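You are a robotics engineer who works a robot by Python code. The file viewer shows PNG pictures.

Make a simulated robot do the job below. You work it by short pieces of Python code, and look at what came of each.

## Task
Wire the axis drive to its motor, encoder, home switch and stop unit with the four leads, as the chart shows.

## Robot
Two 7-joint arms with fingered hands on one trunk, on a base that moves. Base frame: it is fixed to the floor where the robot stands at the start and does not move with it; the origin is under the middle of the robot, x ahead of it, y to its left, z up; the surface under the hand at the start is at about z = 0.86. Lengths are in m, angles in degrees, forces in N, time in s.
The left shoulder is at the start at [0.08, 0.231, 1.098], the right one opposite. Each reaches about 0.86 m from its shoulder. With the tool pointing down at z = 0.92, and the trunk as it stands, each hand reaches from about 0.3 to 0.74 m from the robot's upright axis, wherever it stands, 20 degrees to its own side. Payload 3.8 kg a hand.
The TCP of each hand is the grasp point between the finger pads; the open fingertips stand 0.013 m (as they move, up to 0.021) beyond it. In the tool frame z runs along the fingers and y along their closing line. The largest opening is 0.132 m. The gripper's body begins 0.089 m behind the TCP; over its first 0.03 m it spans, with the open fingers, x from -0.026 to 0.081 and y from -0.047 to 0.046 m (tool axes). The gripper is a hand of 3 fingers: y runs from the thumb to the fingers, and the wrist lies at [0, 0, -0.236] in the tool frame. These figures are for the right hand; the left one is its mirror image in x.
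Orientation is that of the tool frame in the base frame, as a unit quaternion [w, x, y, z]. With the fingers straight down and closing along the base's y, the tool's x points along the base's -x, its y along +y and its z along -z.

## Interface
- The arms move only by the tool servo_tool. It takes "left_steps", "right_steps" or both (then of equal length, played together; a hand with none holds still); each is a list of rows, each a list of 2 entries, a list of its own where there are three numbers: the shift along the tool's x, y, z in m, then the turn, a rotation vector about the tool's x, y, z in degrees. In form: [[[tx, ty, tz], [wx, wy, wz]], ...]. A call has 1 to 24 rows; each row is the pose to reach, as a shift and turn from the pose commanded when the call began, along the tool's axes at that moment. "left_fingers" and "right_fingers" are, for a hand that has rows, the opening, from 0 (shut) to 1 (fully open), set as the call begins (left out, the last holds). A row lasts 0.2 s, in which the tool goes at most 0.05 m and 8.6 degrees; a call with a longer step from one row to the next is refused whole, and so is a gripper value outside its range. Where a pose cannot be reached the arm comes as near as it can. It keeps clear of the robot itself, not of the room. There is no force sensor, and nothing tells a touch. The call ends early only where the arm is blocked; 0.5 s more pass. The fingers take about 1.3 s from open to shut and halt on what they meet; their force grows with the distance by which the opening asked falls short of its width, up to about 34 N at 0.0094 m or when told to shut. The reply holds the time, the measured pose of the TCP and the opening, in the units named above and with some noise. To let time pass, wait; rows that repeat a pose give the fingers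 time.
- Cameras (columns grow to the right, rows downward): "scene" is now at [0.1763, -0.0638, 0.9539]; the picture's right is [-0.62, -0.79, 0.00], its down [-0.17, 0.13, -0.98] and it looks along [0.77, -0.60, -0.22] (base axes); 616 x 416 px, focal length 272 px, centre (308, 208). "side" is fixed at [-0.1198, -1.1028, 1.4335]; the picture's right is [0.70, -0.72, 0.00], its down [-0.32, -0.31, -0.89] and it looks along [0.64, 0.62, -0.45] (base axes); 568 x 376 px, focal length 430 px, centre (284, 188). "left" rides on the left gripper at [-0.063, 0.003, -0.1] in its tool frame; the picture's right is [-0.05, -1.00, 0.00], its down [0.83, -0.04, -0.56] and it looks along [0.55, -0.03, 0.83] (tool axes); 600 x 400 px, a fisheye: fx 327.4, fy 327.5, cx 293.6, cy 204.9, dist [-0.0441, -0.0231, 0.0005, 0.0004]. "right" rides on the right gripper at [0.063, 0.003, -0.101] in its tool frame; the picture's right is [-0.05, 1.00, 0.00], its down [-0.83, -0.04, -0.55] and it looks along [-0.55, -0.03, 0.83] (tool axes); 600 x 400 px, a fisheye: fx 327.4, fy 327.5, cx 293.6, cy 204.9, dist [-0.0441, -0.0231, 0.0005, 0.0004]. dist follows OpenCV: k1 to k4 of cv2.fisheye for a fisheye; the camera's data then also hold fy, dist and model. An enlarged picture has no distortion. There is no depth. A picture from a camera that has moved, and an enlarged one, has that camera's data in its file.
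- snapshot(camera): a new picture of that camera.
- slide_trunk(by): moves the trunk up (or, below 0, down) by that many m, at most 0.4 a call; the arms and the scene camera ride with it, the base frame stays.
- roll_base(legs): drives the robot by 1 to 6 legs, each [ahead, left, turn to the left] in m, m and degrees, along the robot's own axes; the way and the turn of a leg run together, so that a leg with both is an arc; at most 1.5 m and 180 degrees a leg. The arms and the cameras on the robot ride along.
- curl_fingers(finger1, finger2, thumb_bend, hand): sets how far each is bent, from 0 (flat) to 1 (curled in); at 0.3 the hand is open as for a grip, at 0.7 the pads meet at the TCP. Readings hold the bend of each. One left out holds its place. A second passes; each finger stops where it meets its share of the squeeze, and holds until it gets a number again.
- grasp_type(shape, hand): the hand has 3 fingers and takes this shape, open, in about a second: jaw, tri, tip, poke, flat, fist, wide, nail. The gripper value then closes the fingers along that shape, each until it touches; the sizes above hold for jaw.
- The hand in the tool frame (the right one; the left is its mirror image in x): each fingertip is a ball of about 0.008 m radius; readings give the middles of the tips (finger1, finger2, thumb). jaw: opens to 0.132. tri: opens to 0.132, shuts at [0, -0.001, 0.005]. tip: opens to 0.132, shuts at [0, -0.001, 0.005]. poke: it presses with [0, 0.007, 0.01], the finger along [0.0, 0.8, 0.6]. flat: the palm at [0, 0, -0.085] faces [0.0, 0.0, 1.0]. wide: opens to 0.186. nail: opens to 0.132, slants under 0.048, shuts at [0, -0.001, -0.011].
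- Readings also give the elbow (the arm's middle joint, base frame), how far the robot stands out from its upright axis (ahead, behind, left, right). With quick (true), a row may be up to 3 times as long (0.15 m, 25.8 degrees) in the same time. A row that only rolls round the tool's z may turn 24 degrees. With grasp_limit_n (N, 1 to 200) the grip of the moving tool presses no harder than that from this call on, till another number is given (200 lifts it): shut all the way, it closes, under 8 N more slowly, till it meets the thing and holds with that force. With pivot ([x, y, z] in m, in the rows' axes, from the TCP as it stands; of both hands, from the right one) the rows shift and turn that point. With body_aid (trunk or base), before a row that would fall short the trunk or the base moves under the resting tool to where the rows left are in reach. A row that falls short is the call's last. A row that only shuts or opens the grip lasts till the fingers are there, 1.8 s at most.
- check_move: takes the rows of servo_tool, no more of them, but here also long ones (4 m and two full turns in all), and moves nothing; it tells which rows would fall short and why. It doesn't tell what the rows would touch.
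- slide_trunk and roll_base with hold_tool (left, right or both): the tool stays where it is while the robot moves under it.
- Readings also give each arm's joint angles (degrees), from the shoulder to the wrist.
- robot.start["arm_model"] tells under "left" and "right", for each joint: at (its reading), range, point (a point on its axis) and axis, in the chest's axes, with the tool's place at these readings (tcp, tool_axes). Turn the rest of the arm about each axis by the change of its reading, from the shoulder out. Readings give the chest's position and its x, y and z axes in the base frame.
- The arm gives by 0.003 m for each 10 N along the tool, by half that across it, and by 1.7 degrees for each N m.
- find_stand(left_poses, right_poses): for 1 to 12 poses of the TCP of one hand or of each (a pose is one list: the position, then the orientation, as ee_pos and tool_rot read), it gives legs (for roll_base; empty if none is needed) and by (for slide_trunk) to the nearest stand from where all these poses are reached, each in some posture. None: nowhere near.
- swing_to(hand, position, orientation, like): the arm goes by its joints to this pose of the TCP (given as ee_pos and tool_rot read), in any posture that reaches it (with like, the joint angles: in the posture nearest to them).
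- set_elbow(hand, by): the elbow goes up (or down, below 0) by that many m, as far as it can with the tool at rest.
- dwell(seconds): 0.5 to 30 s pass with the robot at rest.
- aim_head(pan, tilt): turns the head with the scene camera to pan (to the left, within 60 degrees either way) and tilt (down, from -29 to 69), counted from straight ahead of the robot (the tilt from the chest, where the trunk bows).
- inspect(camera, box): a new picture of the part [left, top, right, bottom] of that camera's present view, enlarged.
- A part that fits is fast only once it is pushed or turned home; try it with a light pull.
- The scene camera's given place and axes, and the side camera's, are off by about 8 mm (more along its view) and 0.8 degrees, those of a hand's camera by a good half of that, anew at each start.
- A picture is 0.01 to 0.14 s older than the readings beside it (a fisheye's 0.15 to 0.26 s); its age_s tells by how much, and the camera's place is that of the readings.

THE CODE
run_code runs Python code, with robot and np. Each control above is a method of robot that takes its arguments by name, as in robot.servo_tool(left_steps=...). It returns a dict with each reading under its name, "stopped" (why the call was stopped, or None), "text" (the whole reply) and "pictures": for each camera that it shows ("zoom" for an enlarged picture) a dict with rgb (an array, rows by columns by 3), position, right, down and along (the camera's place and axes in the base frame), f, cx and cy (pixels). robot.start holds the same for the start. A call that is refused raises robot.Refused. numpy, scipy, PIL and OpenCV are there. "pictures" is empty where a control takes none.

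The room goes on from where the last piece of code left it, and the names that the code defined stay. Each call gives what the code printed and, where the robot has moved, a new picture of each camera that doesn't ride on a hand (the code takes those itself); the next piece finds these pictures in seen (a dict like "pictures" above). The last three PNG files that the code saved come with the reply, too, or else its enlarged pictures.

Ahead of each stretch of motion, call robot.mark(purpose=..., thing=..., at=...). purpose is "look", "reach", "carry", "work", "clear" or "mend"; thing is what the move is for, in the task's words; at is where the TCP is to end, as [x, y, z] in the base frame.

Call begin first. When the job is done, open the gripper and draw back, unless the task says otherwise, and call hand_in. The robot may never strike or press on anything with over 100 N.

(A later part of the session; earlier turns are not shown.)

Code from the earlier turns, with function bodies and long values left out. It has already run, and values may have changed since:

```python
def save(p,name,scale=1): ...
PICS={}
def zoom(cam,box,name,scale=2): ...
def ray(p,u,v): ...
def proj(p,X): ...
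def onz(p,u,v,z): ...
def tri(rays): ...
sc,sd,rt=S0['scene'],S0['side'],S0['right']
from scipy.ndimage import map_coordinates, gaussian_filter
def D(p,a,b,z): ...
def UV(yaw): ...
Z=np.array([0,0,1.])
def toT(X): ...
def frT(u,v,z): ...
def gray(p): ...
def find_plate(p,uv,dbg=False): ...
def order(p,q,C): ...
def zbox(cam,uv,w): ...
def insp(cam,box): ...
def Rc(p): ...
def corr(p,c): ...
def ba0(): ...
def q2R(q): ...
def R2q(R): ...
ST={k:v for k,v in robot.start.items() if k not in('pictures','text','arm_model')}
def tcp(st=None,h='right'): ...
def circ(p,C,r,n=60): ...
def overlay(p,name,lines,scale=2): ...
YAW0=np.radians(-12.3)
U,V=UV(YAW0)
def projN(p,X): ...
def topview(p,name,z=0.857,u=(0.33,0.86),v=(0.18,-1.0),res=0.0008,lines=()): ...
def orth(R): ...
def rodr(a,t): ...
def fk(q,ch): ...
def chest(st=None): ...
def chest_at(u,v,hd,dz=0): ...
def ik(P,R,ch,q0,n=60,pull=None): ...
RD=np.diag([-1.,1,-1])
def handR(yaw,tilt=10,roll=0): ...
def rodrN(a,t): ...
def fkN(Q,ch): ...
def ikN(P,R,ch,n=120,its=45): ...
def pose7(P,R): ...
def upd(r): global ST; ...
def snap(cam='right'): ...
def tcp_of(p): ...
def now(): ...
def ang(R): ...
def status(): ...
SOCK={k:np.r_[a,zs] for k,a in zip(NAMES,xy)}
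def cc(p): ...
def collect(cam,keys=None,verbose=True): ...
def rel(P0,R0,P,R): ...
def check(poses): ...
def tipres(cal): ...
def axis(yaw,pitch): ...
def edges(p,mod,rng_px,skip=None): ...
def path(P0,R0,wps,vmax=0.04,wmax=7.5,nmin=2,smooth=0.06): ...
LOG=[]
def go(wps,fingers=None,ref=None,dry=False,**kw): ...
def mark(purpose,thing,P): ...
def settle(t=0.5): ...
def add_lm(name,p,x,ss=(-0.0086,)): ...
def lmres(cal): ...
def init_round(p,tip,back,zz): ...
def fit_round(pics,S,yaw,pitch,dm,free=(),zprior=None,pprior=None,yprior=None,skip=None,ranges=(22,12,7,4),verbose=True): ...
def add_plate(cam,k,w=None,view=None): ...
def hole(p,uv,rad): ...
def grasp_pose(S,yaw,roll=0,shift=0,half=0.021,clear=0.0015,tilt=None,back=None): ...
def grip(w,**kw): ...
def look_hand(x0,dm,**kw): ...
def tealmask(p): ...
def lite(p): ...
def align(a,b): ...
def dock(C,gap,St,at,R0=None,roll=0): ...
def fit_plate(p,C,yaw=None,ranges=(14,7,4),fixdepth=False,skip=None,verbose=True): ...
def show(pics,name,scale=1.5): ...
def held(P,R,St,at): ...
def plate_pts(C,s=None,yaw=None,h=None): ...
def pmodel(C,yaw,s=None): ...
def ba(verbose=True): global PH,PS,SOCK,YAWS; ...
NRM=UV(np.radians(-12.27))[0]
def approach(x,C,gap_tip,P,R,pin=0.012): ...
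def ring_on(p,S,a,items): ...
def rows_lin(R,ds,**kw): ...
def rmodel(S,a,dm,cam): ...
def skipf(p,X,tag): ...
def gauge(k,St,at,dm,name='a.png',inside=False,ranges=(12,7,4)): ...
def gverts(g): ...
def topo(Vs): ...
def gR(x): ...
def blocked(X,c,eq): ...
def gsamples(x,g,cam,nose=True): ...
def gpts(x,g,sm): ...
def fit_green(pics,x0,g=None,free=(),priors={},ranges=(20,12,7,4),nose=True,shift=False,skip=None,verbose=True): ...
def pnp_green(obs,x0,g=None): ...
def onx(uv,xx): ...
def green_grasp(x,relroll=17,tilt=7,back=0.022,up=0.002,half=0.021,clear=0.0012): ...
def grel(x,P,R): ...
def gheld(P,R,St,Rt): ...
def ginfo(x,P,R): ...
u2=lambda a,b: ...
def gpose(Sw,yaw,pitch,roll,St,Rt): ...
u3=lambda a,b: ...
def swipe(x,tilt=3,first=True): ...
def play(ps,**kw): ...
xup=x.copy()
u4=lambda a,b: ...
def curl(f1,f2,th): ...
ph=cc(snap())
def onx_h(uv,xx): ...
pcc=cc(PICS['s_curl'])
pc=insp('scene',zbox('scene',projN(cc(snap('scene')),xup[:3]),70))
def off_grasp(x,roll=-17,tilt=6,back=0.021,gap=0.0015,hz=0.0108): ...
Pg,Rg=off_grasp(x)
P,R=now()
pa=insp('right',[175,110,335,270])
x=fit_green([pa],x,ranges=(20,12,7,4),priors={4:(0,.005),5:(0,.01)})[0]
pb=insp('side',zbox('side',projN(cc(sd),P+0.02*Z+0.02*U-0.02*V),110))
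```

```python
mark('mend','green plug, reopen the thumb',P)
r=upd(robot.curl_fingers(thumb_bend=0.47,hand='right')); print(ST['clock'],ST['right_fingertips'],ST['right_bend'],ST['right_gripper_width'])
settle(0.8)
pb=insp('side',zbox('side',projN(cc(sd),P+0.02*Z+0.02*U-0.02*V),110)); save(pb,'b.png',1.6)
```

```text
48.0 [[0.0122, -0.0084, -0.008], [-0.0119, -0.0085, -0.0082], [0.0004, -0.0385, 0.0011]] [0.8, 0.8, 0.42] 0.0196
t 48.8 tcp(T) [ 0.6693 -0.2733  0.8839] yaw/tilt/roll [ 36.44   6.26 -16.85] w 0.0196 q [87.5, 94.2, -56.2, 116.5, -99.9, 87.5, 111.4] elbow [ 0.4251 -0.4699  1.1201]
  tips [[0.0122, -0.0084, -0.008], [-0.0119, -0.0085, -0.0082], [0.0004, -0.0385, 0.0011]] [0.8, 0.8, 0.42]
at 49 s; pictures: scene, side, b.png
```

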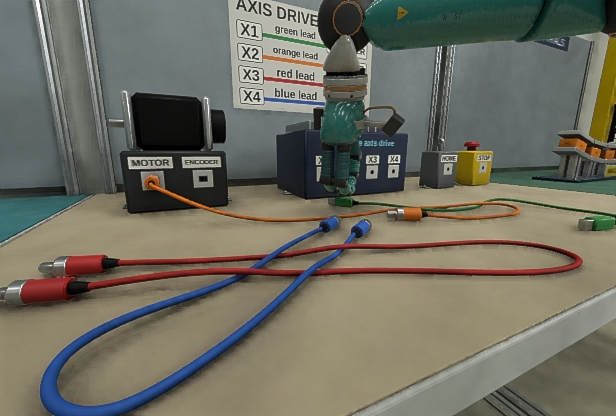

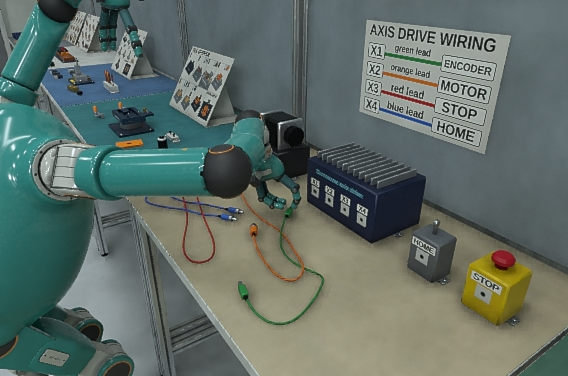

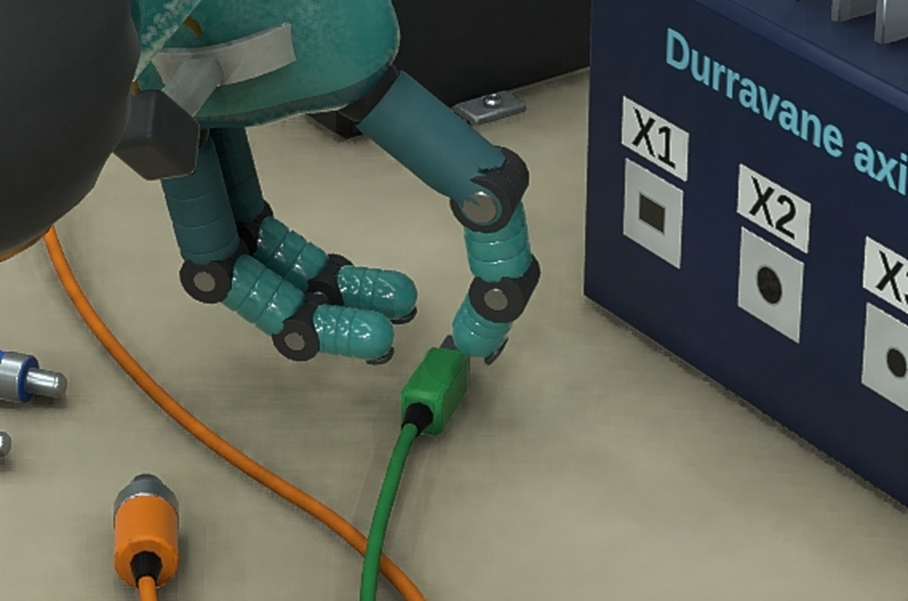

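```python
r=upd(robot.curl_fingers(thumb_bend=0.43,hand='right')); print(ST['clock'],ST['right_fingertips'],ST['right_bend'],ST['right_gripper_width'])
tp=np.array(ST['right_fingertips']); dv=(tp[0]+tp[1])/2-tp[2]; print('tip distance',np.linalg.norm(dv),'tilt',np.degrees(np.arctan2(-dv[2],dv[1])))
xh=x.copy(); xh[2]=0.8688
Pg,Rg=off_grasp(xh,roll=-16.9,gap=0.0018); print(toT(Pg),ang(Rg),[np.round(gR(xh).T@(Pg+Rg@t-xh[:3]),4) for t in tp])
if np.linalg.norm(dv)>0.0345:
    mark('reach','green lead, first plug',Pg)
    go([(Pg,Rg)],vmax=0.009); settle(); P,R=now()
    pa=insp('right',[165,135,325,295]); x=fit_green([pa],x,ranges=(20,12,7,4),priors={4:(0,.005),5:(0,.01)})[0]
    print([np.round(gR(x).T@(P+R@np.array(t)-x[:3]),4) for t in ST['right_fingertips']])
    show([pa],'a.png',1.5)
    pb=insp('side',zbox('side',projN(cc(sd),x[:3]),80)); pc=insp('scene',zbox('scene',projN(cc(snap('scene')),x[:3]),70)); show([pb,pc],'b.png',1.5)
```

```text
49.7 [[0.0122, -0.0084, -0.008], [-0.0119, -0.0085, -0.0082], [0.0002, -0.0483, 0.0034]] [0.8, 0.8, 0.38] 0.028
tip distance 0.04147619799354806 tilt 16.09719757788903
[ 0.6687 -0.273   0.8615] [ 36.8651   6.2687 -16.8047] [array([-0.033 ,  0.0168,  0.0015]), array([-0.009 ,  0.0168,  0.0042]), array([-0.0211, -0.0247,  0.0034])]
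t 50.8 tcp(T) [ 0.6705 -0.273   0.8633] yaw/tilt/roll [ 36.92   6.3  -16.89] w 0.0277 q [85.0, 93.6, -57.2, 116.9, -102.3, 84.8, 112.1] elbow [ 0.4257 -0.4728  1.1111]
  off target (mm, T) [ 1.75 -0.    1.88] deg [-0.06 -0.06  0.07] tips [[0.0122, -0.0084, -0.008], [-0.0119, -0.0085, -0.0082], [0.0002, -0.0483, 0.0034]]
t 51.3 tcp(T) [ 0.6703 -0.273   0.8634] yaw/tilt/roll [ 36.93   6.29 -16.86] w 0.0277 q [85.0, 93.6, -57.2, 116.9, -102.3, 84.8, 112.1] elbow [ 0.4257 -0.4728  1.1111]
  tips [[0.0122, -0.0084, -0.008], [-0.0119, -0.0085, -0.0082], [0.0002, -0.0483, 0.0034]] [0.8, 0.8, 0.38]
S(T) [ 0.6995 -0.2776  0.8701] yaw 38.89 pitch 0.27 roll -0.08 {} [] med 0.18 n 57 sig [0.26 0.06 0.18] [0.25 0.25 0.46]
[array([-0.033 ,  0.0162,  0.0022]), array([-0.0091,  0.0161,  0.0049]), array([-0.0213, -0.0253,  0.0041])]
at 51 s; pictures: scene, side, a.png, b.png
```

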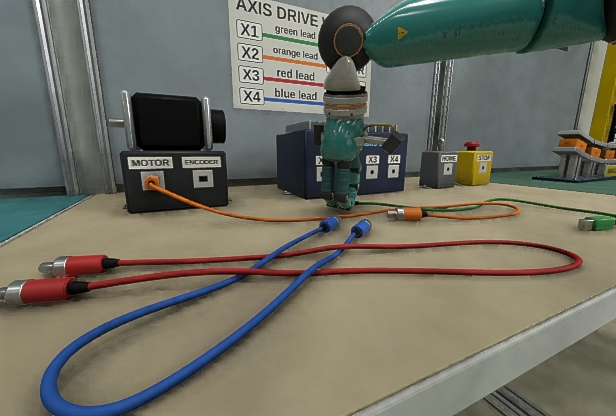

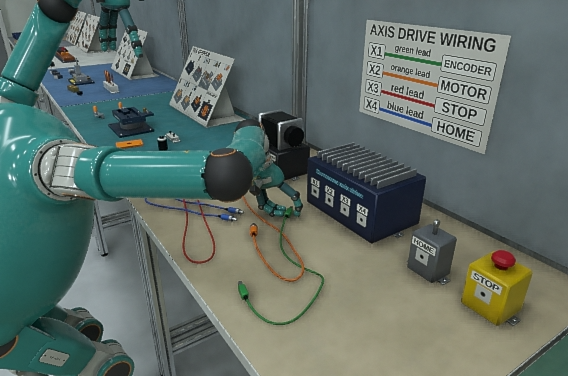

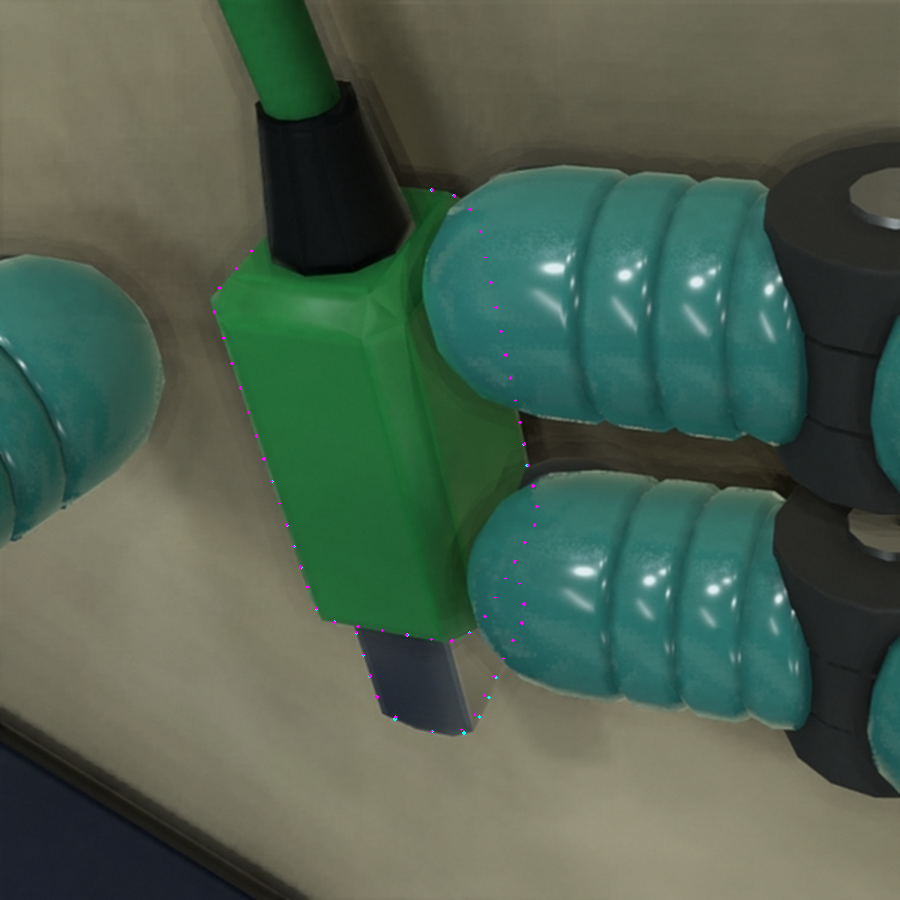

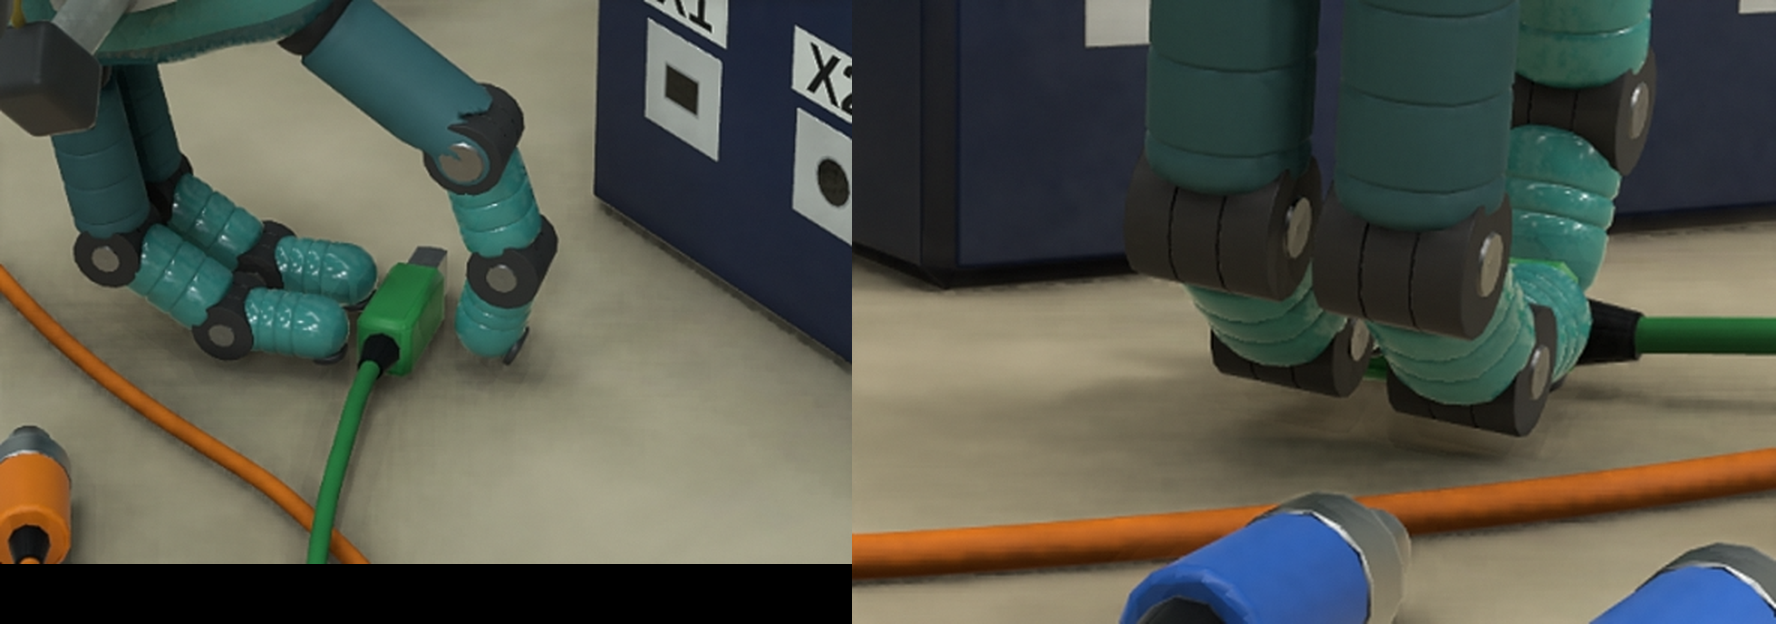

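```python
r=upd(robot.curl_fingers(thumb_bend=0.75,hand='right')); print(ST['clock'],ST['right_fingertips'],ST['right_bend'],ST['right_gripper_width'])
settle(); P,R=now()
pa=insp('right',[165,135,325,295]); pb=insp('side',zbox('side',projN(cc(sd),x[:3]),80)); pc=insp('scene',zbox('scene',projN(cc(snap('scene')),x[:3]),70)); show([pb,pc],'b.png',1.5)
x0=x.copy(); x0[:3]+=0.003*gR(x)[:,1]
x=fit_green([pa],x0,ranges=(24,14,7,4),priors={4:(0,.05)})[0]; St,Rt=ginfo(x,P,R)
print([np.round(gR(x).T@(P+R@np.array(t)-x[:3]),4) for t in ST['right_fingertips']])
show([pa],'a.png',1.5)
```

```text
52.5 [[0.0116, -0.0037, -0.0049], [-0.0121, -0.004, -0.0053], [0.0002, -0.0276, 0.0058]] [0.77, 0.78, 0.61] 0.0141
t 53.0 tcp(T) [ 0.6699 -0.2746  0.8671] yaw/tilt/roll [ 36.53   6.5  -17.53] w 0.014 q [85.3, 93.8, -57.0, 117.0, -102.6, 85.3, 112.3] elbow [ 0.4254 -0.4697  1.1159]
  tips [[0.0116, -0.0037, -0.0049], [-0.0121, -0.004, -0.0053], [0.0002, -0.0276, 0.0058]] [0.77, 0.78, 0.61]
S(T) [ 0.6962 -0.2741  0.869 ] yaw 39.27 pitch 1.61 roll 0.82 {} [] med 0.21 n 37 sig [0.58 0.06 0.4 ] [0.71 0.73 1.84]
 in tool [-0.021  -0.0151  0.0053] rel yaw 2.1 pitch -4.1 roll 18.6
[array([-0.0328,  0.0144,  0.0034]), array([-0.0092,  0.014 ,  0.0058]), array([-0.0216, -0.0118,  0.0017])]
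at 53 s; pictures: scene, side, b.png, a.png
```

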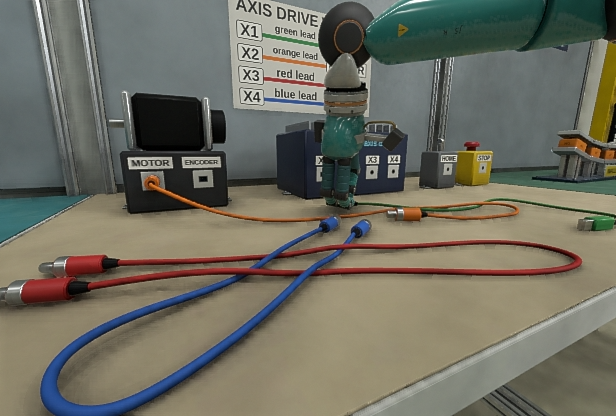

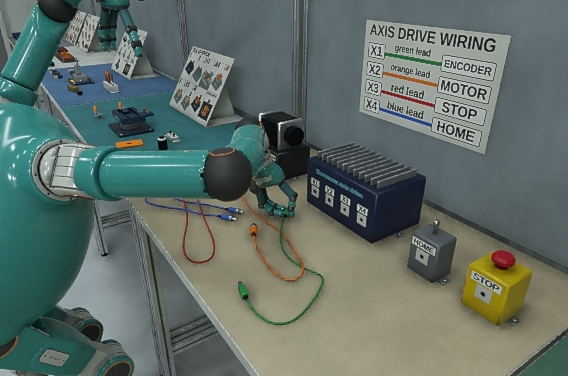

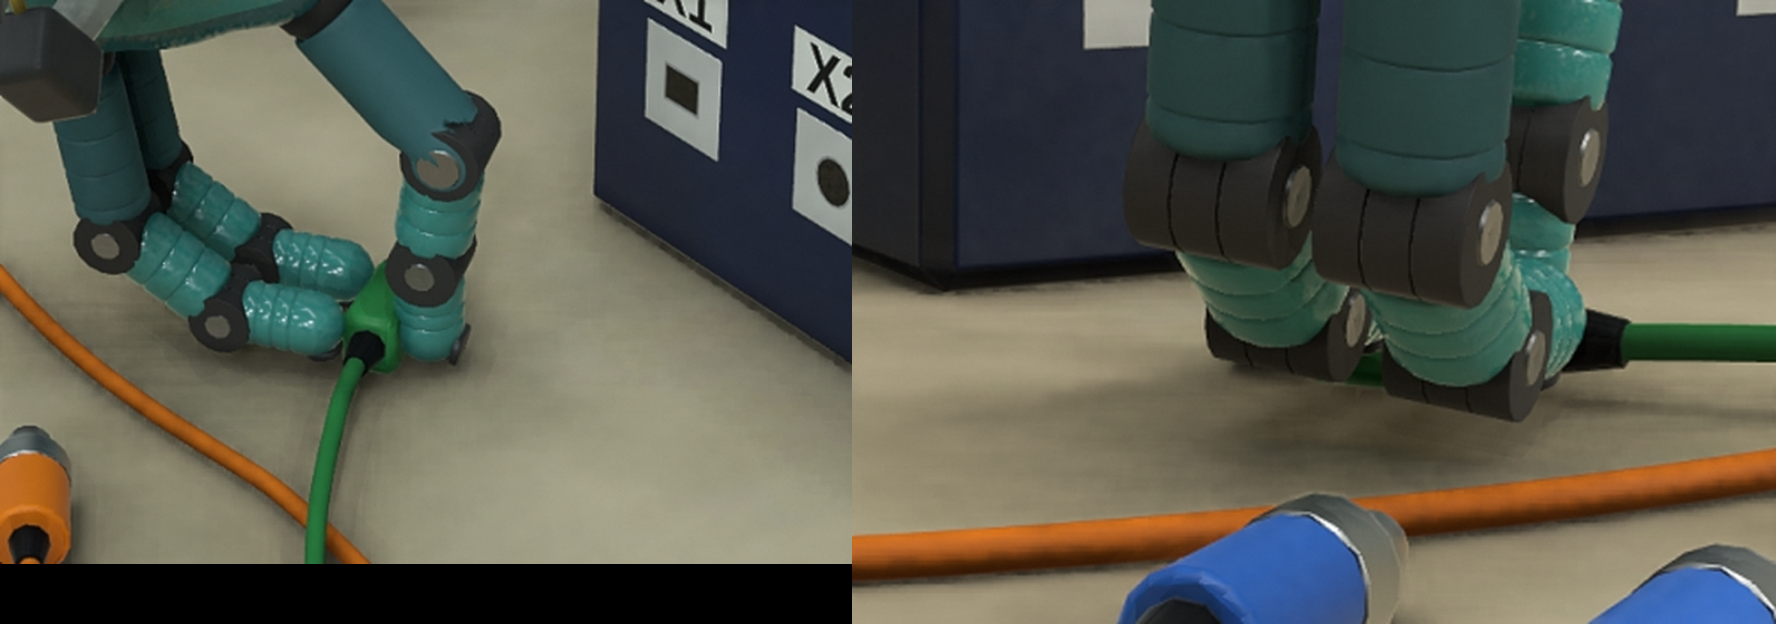

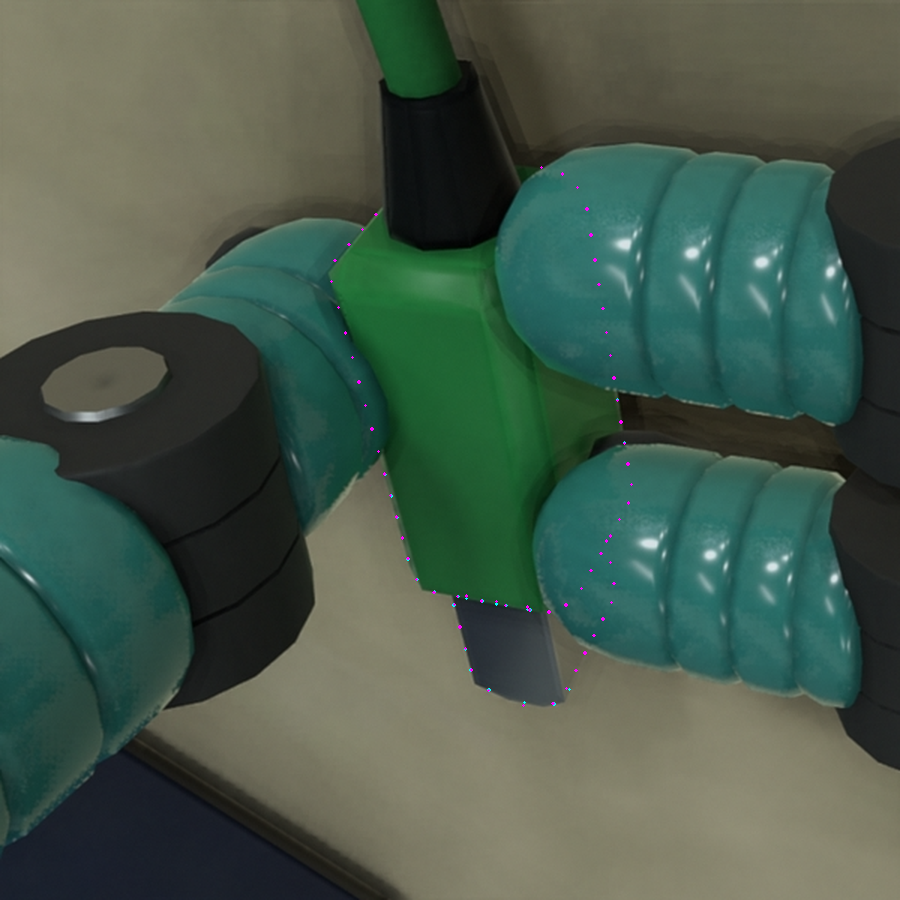

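```python
HS={'thumb knuckle':((0,-.051,-.047),.0135),'thumb hub':((0,-.035,-.017),.012),'f knuckle':((-.012,.037,-.044),.013),'f hub':((-.012,.018,-.016),.011),'palm t':((0,-.025,-.108),.027),'palm f':((0,.025,-.108),.027),'ring':((0,0,-.17),.034),'wrist':((0,0,-.236),.04),'cam':((.07,.003,-.108),.018)}
def clear(ps):
    f=min((0.768-(P+R@np.array(c))@U-r,k) for P,R in ps for k,(c,r) in HS.items()); t=min(((P+R@np.array(c))[2]-r-0.862,k) for P,R in ps for k,(c,r) in HS.items())
    print('  clearance: face %.4f (%s), table %.4f (%s)'%(f+t))
Sx=SOCK['X1']+np.array([0,0,-0.001])
wps=[gpose(frT(.698,-.276,.893),28,0,6,St,Rt),gpose(frT(.715,-.285,.918),4,0,45,St,Rt),gpose(Sx-0.023*NRM,0,0,90,St,Rt)]
ps=go(wps,dry=True,wmax=8); clear(ps[1:]); clear([gpose(Sx,0,0,90,St,Rt)])
mark('carry','green lead to X1',wps[-1][0])
go(wps,wmax=8); settle(); P,R=now()
ph=snap(); pa=insp('right',[165,135,345,315]); pc=insp('scene',zbox('scene',projN(cc(snap('scene')),Sx-0.02*NRM),70)); pb=insp('side',zbox('side',projN(cc(sd),Sx-0.02*NRM),110))
save(pa,'a.png',1.5); show([pc,pb],'b.png',1.5)
```

```text
14 every row is in reach
right fingertips at the last pose, as now bent (base frame): [[0.633, -0.437, 0.921], [0.656, -0.444, 0.92], [0.645, -0.437, 0.895]]
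  clearance: face 0.0206 (f knuckle), table 0.0192 (thumb knuckle)
  clearance: face -0.0024 (f knuckle), table 0.0192 (thumb knuckle)
t 56.4 tcp(T) [ 0.7238 -0.2875  0.9226] yaw/tilt/roll [-8.15 -3.96 71.91] w 0.0135 q [62.6, 88.9, -48.0, 59.8, -9.3, 82.8, 80.2] elbow [ 0.4191 -0.4806  1.0572]
  off target (mm, T) [-0.46  1.65 -5.56] deg [0.61 0.36 0.19] tips [[0.0117, -0.0016, -0.0056], [-0.0125, -0.0036, -0.0057], [-0.0008, -0.0248, 0.0062]]
t 56.9 tcp(T) [ 0.7237 -0.2876  0.9225] yaw/tilt/roll [-8.18 -3.98 71.84] w 0.0135 q [62.6, 88.9, -48.0, 59.9, -9.3, 82.7, 80.2] elbow [ 0.4172 -0.481   1.058 ]
  tips [[0.0117, -0.0016, -0.0056], [-0.0125, -0.0036, -0.0057], [-0.0008, -0.0248, 0.0062]] [0.77, 0.77, 0.63]
at 57 s; pictures: scene, side, a.png, b.png
```

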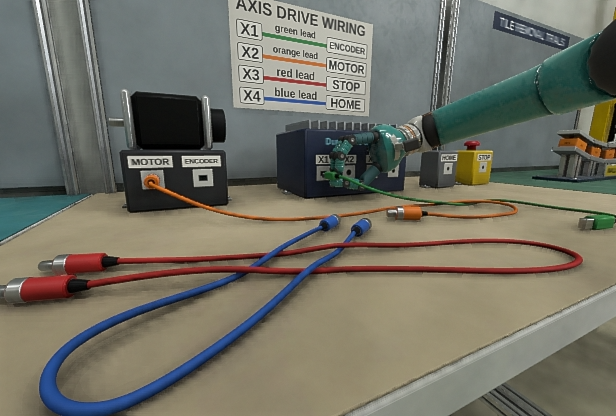

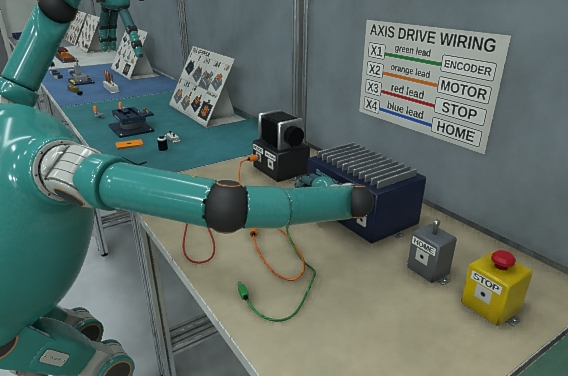

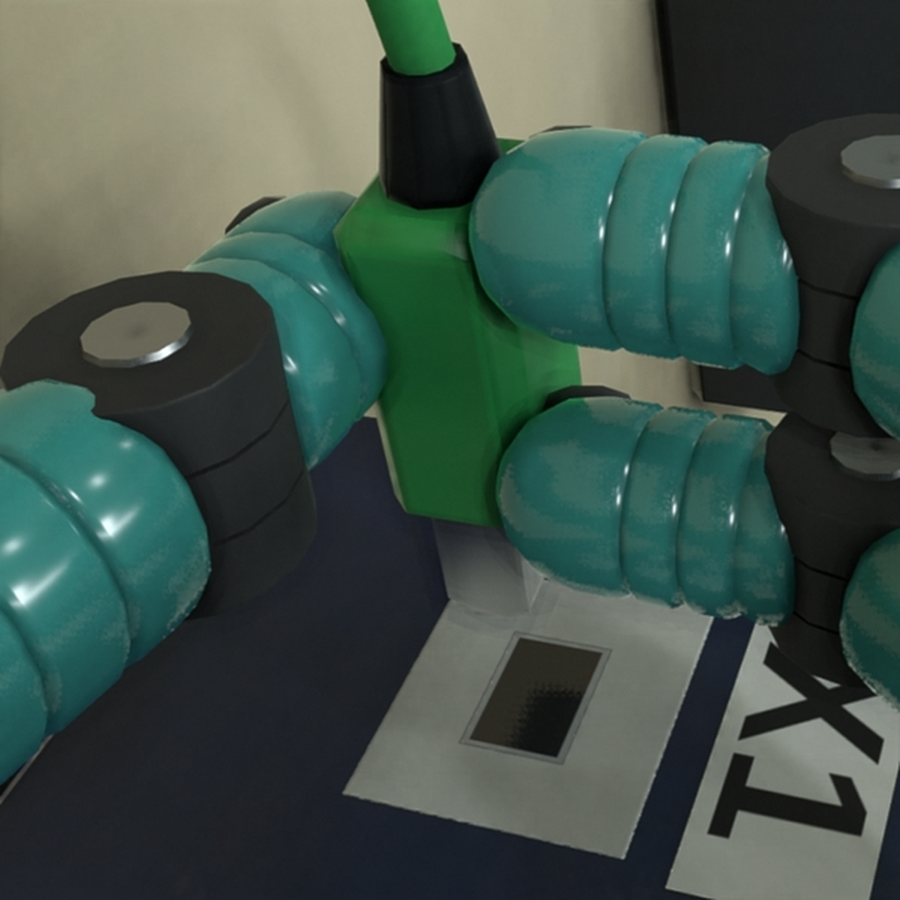

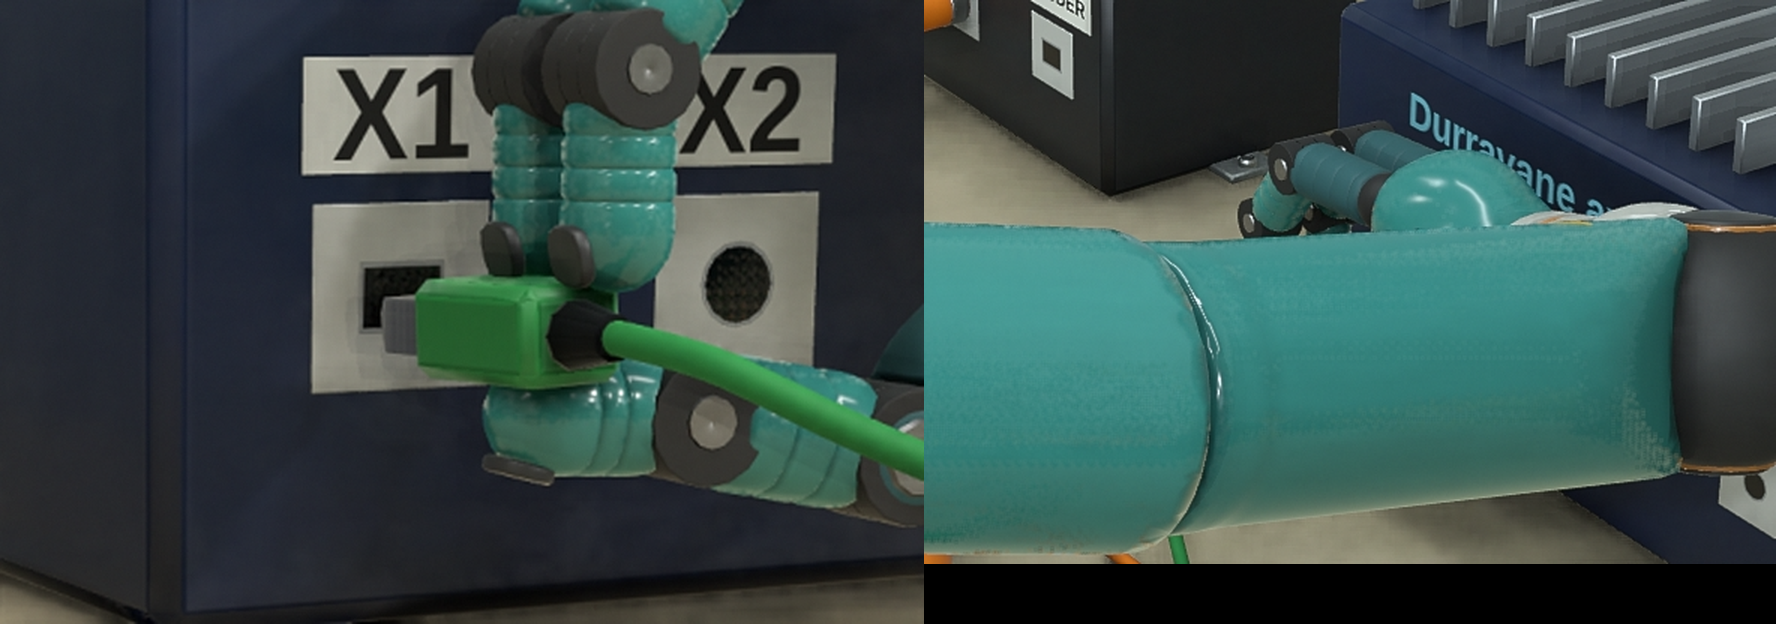

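```python
xp=fit_plate(pa,SOCK['X1'],ranges=(28,14,7,4)); xs=fit_plate(pc,SOCK['X1'],ranges=(14,7,4),fixdepth=True)
x=fit_green([pa],gheld(P,R,St,Rt),ranges=(26,14,7,4),priors={4:(0,.05)})[0]; ginfo(x,P,R)
def reg(p,xfrom,xto):
    """shift a camera's place so that it sees the socket where the hand camera does"""
    q={a:b for a,b in p.items() if a not in('_c','_m','_e','_pm','_pe')}; q['position']=np.array(p['position'])+xto[:3]-xfrom[:3]; return q
pcr=reg(pc,xs,xp)
x1=fit_green([pcr],x,ranges=(14,8,5,3),priors={0:(x[0],.001)})[0]
x=fit_green([pa,pcr],x,ranges=(10,7,4))[0]; St2,Rt2=ginfo(x,P,R)
def tiprep(x,xp): print(' tip - socket (mm,T)',np.round(toT(x[:3]+0.012*gR(x)[:,0]-xp[:3])*1000,2),'shoulder',np.round(toT(x[:3]-xp[:3])*1000,2))
tiprep(x1,xp); tiprep(x,xp)
print([np.round(gR(x).T@(P+R@np.array(t)-x[:3]),4) for t in ST['right_fingertips']])
show([pa],'a.png',1.5); show([pcr],'b.png',2)
```

```text
plate right [ 0.7477 -0.3052  0.9219] vs map (mm) [-20.33 -14.54   9.07] yaw -12.31 med 0.05 n 33
 plate scene [ 0.7679 -0.2909  0.9132] vs map (mm) [-0.1  -0.25  0.33] yaw -12.25 med 0.15 n 49
S(T) [ 0.7445 -0.2877  0.9077] yaw -1.47 pitch -1.13 roll 88.00 {} [] med 0.13 n 35 sig [0.56 0.27 0.23] [1.04 0.72 1.37]
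 in tool [-0.0211 -0.0132  0.0059] rel yaw 1.0 pitch -2.7 roll 16.1
S(T) [ 0.7469 -0.2982  0.9134] yaw -27.17 pitch 0.14 roll 90.61 {} [] med 0.00 n 14 sig [   1.     13.19 3294.09] [  25.9  6224.48   78.84]
S(T) [ 0.745  -0.2874  0.9075] yaw -2.38 pitch -0.63 roll 88.43 {} [] med 0.28 n 29 sig [0.21 0.16 0.15] [0.75 0.31 1.15]
 in tool [-0.0215 -0.0133  0.0063] rel yaw 1.2 pitch -1.7 roll 16.5
 tip - socket (mm,T) [ 9.83  1.46 -8.48] shoulder [-0.85  6.94 -8.51]
 tip - socket (mm,T) [  9.25  17.29 -14.6 ] shoulder [ -2.74  17.78 -14.46]
[array([-0.0333,  0.015 ,  0.0069]), array([-0.0092,  0.0128,  0.0084]), array([-0.0209, -0.0108,  0.0026])]
at 57 s; pictures: a.png, b.png
```

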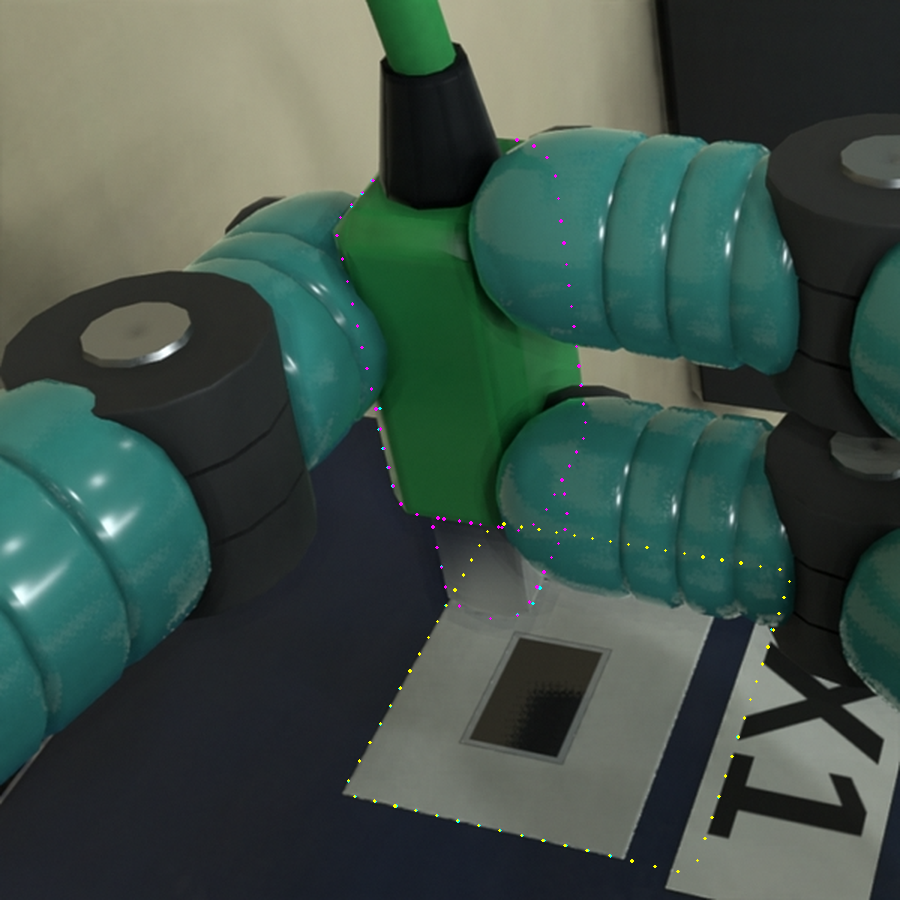

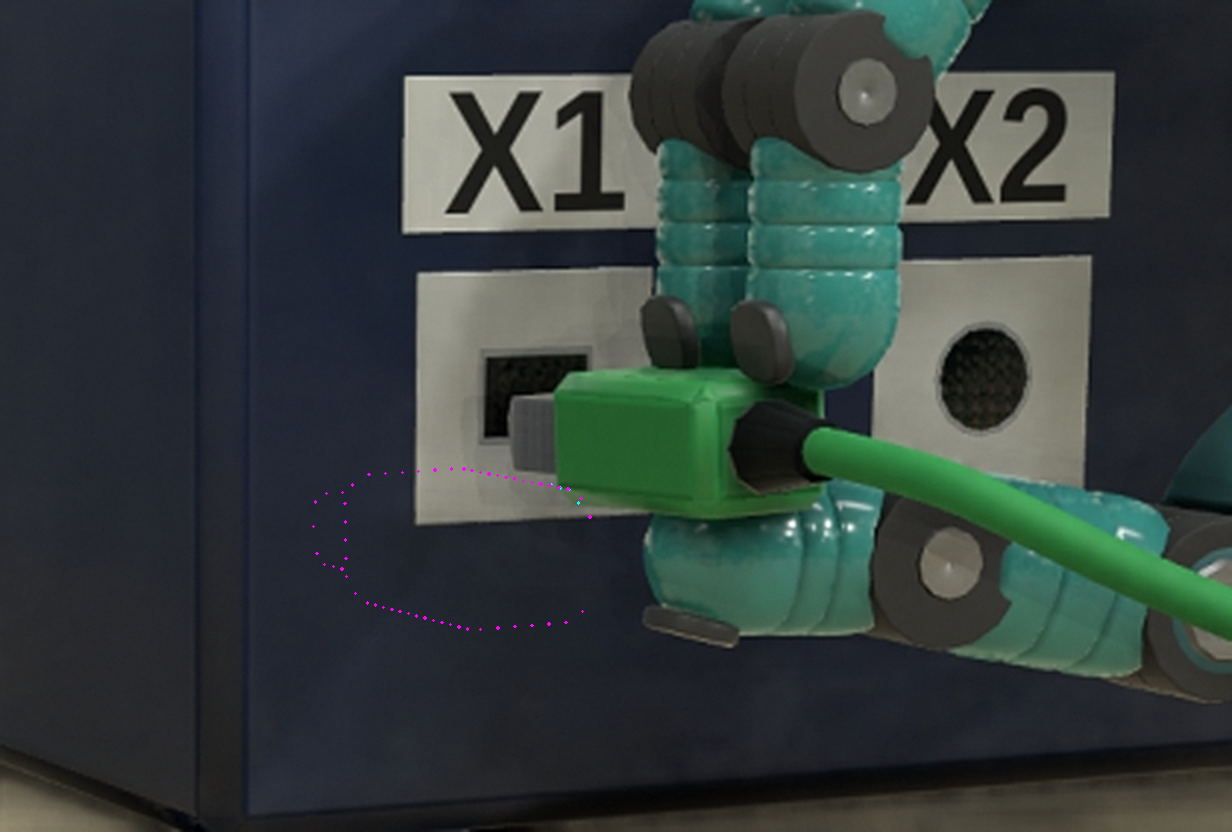

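```python
def edges(p,mod,rng_px,skip=None):
    pc=cc(p)
    if '_s' not in p: p['_s']=gaussian_filter(p['rgb'].astype(float),(1.0,1.0,0))
    im=p['_s']; H,W=im.shape[:2]; E=[]; s=np.arange(-rng_px,rng_px+.01,0.5)
    for i,(X,tg,w,tag) in enumerate(mod):
        if skip and skip(p,X,tag): continue
        a,b,c=projN(pc,np.array([X,X+tg*1e-4,X+w*1e-4])); t=(b-a)/np.linalg.norm(b-a); n=np.array([t[1],-t[0]]); n*=np.sign(n@(c-a))
        if min(a)<4 or a[0]>W-5 or a[1]>H-5: continue
        P=a+np.array([-2,0,2])[:,None,None]*t+s[None,:,None]*n
        pr=np.stack([map_coordinates(im[...,ch],[P[...,1],P[...,0]],order=1,mode='nearest').mean(0) for ch in range(3)],1)
        g=np.gradient(pr,axis=0); gm=np.linalg.norm(g,axis=1)
        if tag in('body','seam','gb'): gm=np.linalg.norm(g-g.mean(1,keepdims=True),axis=1)*2
        if tag=='plate': gm=np.clip(-g.mean(1),0,None)*1.7
        j=np.argmax(gm*np.exp(-0.5*(s/(0.9*rng_px))**2))
        if gm[j]<(0.9 if tag in('gb','gn','tip','pin') else 1.5) or j<2 or j>len(s)-3: continue
        lo,hi=max(j-3,0),min(j+4,len(s)); ww=np.clip(gm[lo:hi]-0.6*gm[j],0,None); E.append((i,a+n*(ww@s[lo:hi])/ww.sum(),n))
    return E
xp=fit_plate(pa,SOCK['X1'],ranges=(34,),fixdepth=True); xp=fit_plate(pa,xp[:3],ranges=(10,6,4)); print(toT(xp[:3]-SOCK['X1'])*1000)
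x=fit_green([pa],x,ranges=(10,7,4),priors={4:(0,.05)})[0]; tiprep(x,xp)
pcr=reg(pc,xs,xp)
x1=fit_green([pcr],x,ranges=(14,8,5,3),priors={0:(x[0],.0005)})[0]; tiprep(x1,xp)
x=fit_green([pa,pcr],x,ranges=(10,7,4))[0]; St2,Rt2=ginfo(x,P,R); tiprep(x,xp)
print([np.round(gR(x).T@(P+R@np.array(t)-x[:3]),4) for t in ST['right_fingertips']])
show([pa],'a.png',1.5); show([pcr],'b.png',2)
```

```text
plate right [ 0.7685 -0.2927  0.9103] vs map (mm) [ 0.45 -2.05 -2.55] yaw -11.95 med 0.22 n 47
 plate right [ 0.7688 -0.2925  0.9102] vs map (mm) [ 0.37  0.16 -0.18] yaw -12.30 med 0.05 n 46
[ 0.8134 -1.8852 -2.7292]
S(T) [ 0.7445 -0.2877  0.9077] yaw -1.46 pitch -1.14 roll 88.00 {} [] med 0.18 n 35 sig [0.57 0.27 0.23] [1.05 0.73 1.38]
 tip - socket (mm,T) [-12.3    4.55  -2.73] shoulder [-24.3    4.86  -2.49]
S(T) [ 0.7448 -0.2886  0.908 ] yaw 1.29 pitch -2.35 roll 88.71 {} [] med 0.14 n 53 sig [0.5  0.44 0.09] [0.57 0.25 0.69]
 tip - socket (mm,T) [-12.1    4.22  -2.62] shoulder [-24.09   3.95  -2.13]
S(T) [ 0.7437 -0.2882  0.9081] yaw 0.56 pitch -2.32 roll 89.01 {} [] med 0.48 n 69 sig [0.09 0.08 0.05] [0.45 0.22 0.61]
 in tool [-0.0203 -0.0131  0.0053] rel yaw 0.5 pitch -5.0 roll 17.0
 tip - socket (mm,T) [-13.15   4.47  -2.58] shoulder [-25.14   4.35  -2.09]
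[array([-0.0327,  0.0136,  0.0043]), array([-0.0086,  0.0121,  0.007 ]), array([-0.0194, -0.0118,  0.0009])]
at 57 s; pictures: a.png, b.png
```

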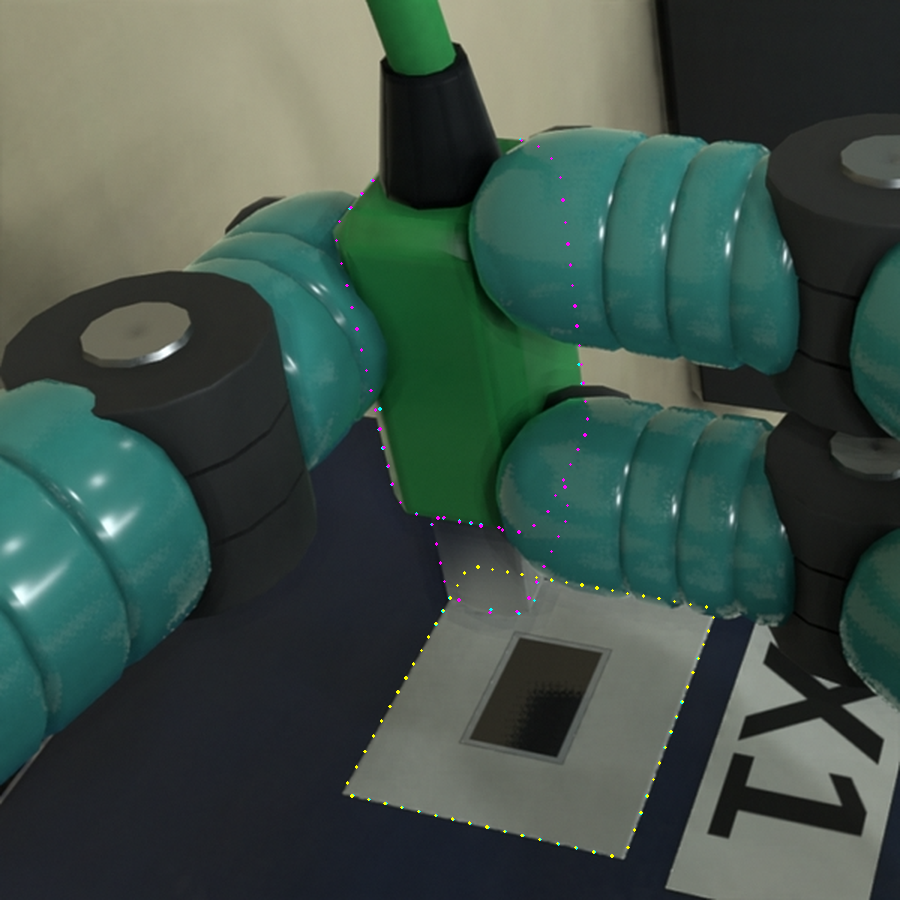

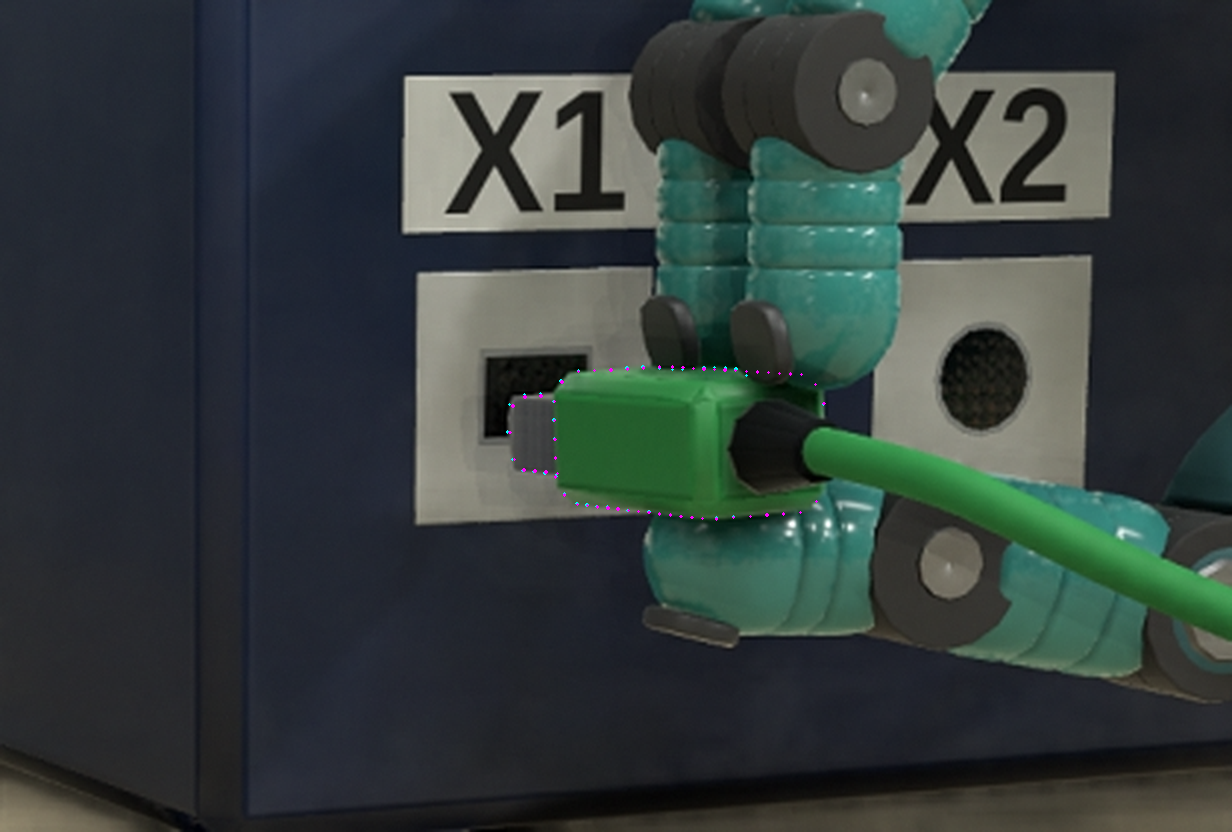

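```python
xa=x.copy(); xa[:3]+=0.0004*U; xa[3:]=np.radians([0.2,-2.1,88.8]); St,Rt=grel(xa,P,R)
Pd,Rd=gpose(xp[:3]-0.0145*NRM-0.0002*V,1.0,0,90,St,Rt)
mark('carry','green lead to X1',Pd)
go([(Pd,Rd)],vmax=0.006,nmin=3); settle()
def ggauge(k,St,Rt,nose=True,box=[165,135,345,315]):
    P,R=now(); pa=insp('right',box); pc=insp('scene',zbox('scene',projN(cc(snap('scene')),SOCK[k]-0.02*NRM),70))
    xp=fit_plate(pa,LASTP.get(k,SOCK[k]),ranges=(22,),fixdepth=True,verbose=False); xp=fit_plate(pa,xp[:3],ranges=(10,6,4)); LASTP[k]=xp[:3]
    xs=fit_plate(pc,SOCK[k],ranges=(14,7,4),fixdepth=True); pcr=reg(pc,xs,xp)
    x=fit_green([pa],gheld(P,R,St,Rt),ranges=(14,7,4),priors={4:(0,.05)},nose=nose)[0]; tiprep(x,xp)
    x=fit_green([pa,pcr],x,ranges=(10,7,4),nose=nose)[0]; St2,Rt2=ginfo(x,P,R); tiprep(x,xp)
    show([pa],'a.png',1.5); show([pcr],'b.png',1.7); return P,R,x,xp,St2,Rt2
LASTP={'X1':xp[:3]}
P,R,x,xp,St2,Rt2=ggauge('X1',St,Rt)
```

```text
t 58.0 tcp(T) [ 0.7353 -0.291   0.9232] yaw/tilt/roll [-1.53  1.8  73.15] w 0.0135 q [65.3, 85.6, -47.9, 53.6, -11.0, 86.8, 78.8] elbow [ 0.434  -0.4698  1.0489]
  off target (mm, T) [ 1.92  1.7  -0.7 ] deg [-0.03  0.25  0.36] tips [[0.0117, -0.0016, -0.0056], [-0.0125, -0.0036, -0.0057], [-0.0008, -0.0248, 0.0062]]
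t 58.5 tcp(T) [ 0.7351 -0.2912  0.9235] yaw/tilt/roll [-1.64  1.77 73.13] w 0.0135 q [65.2, 85.7, -47.9, 53.8, -11.0, 86.7, 78.8] elbow [ 0.4298 -0.4713  1.0476]
  tips [[0.0117, -0.0016, -0.0056], [-0.0125, -0.0036, -0.0057], [-0.0008, -0.0248, 0.0062]] [0.77, 0.77, 0.63]
 plate right [ 0.7705 -0.2916  0.9095] vs map (mm) [ 1.37  1.01 -0.63] yaw -12.35 med 0.07 n 38
 plate scene [ 0.7682 -0.2903  0.9132] vs map (mm) [0.2  0.31 0.29] yaw -7.41 med 0.20 n 52
S(T) [ 0.7561 -0.2908  0.9093] yaw 0.37 pitch 0.24 roll 89.05 {} [] med 0.21 n 36 sig [0.55 0.28 0.21] [0.92 0.67 1.23]
 tip - socket (mm,T) [-2.44  0.94 -0.12] shoulder [-14.44   0.86  -0.17]
S(T) [ 0.7552 -0.2915  0.9097] yaw 1.95 pitch -0.55 roll 89.42 {} [] med 0.39 n 73 sig [0.08 0.07 0.05] [0.36 0.19 0.59]
 in tool [-0.02   -0.013   0.0049] rel yaw 0.5 pitch -5.4 roll 16.3
 tip - socket (mm,T) [-3.33  0.53  0.12] shoulder [-15.32   0.12   0.23]
at 58 s; pictures: scene, side, a.png, b.png
```

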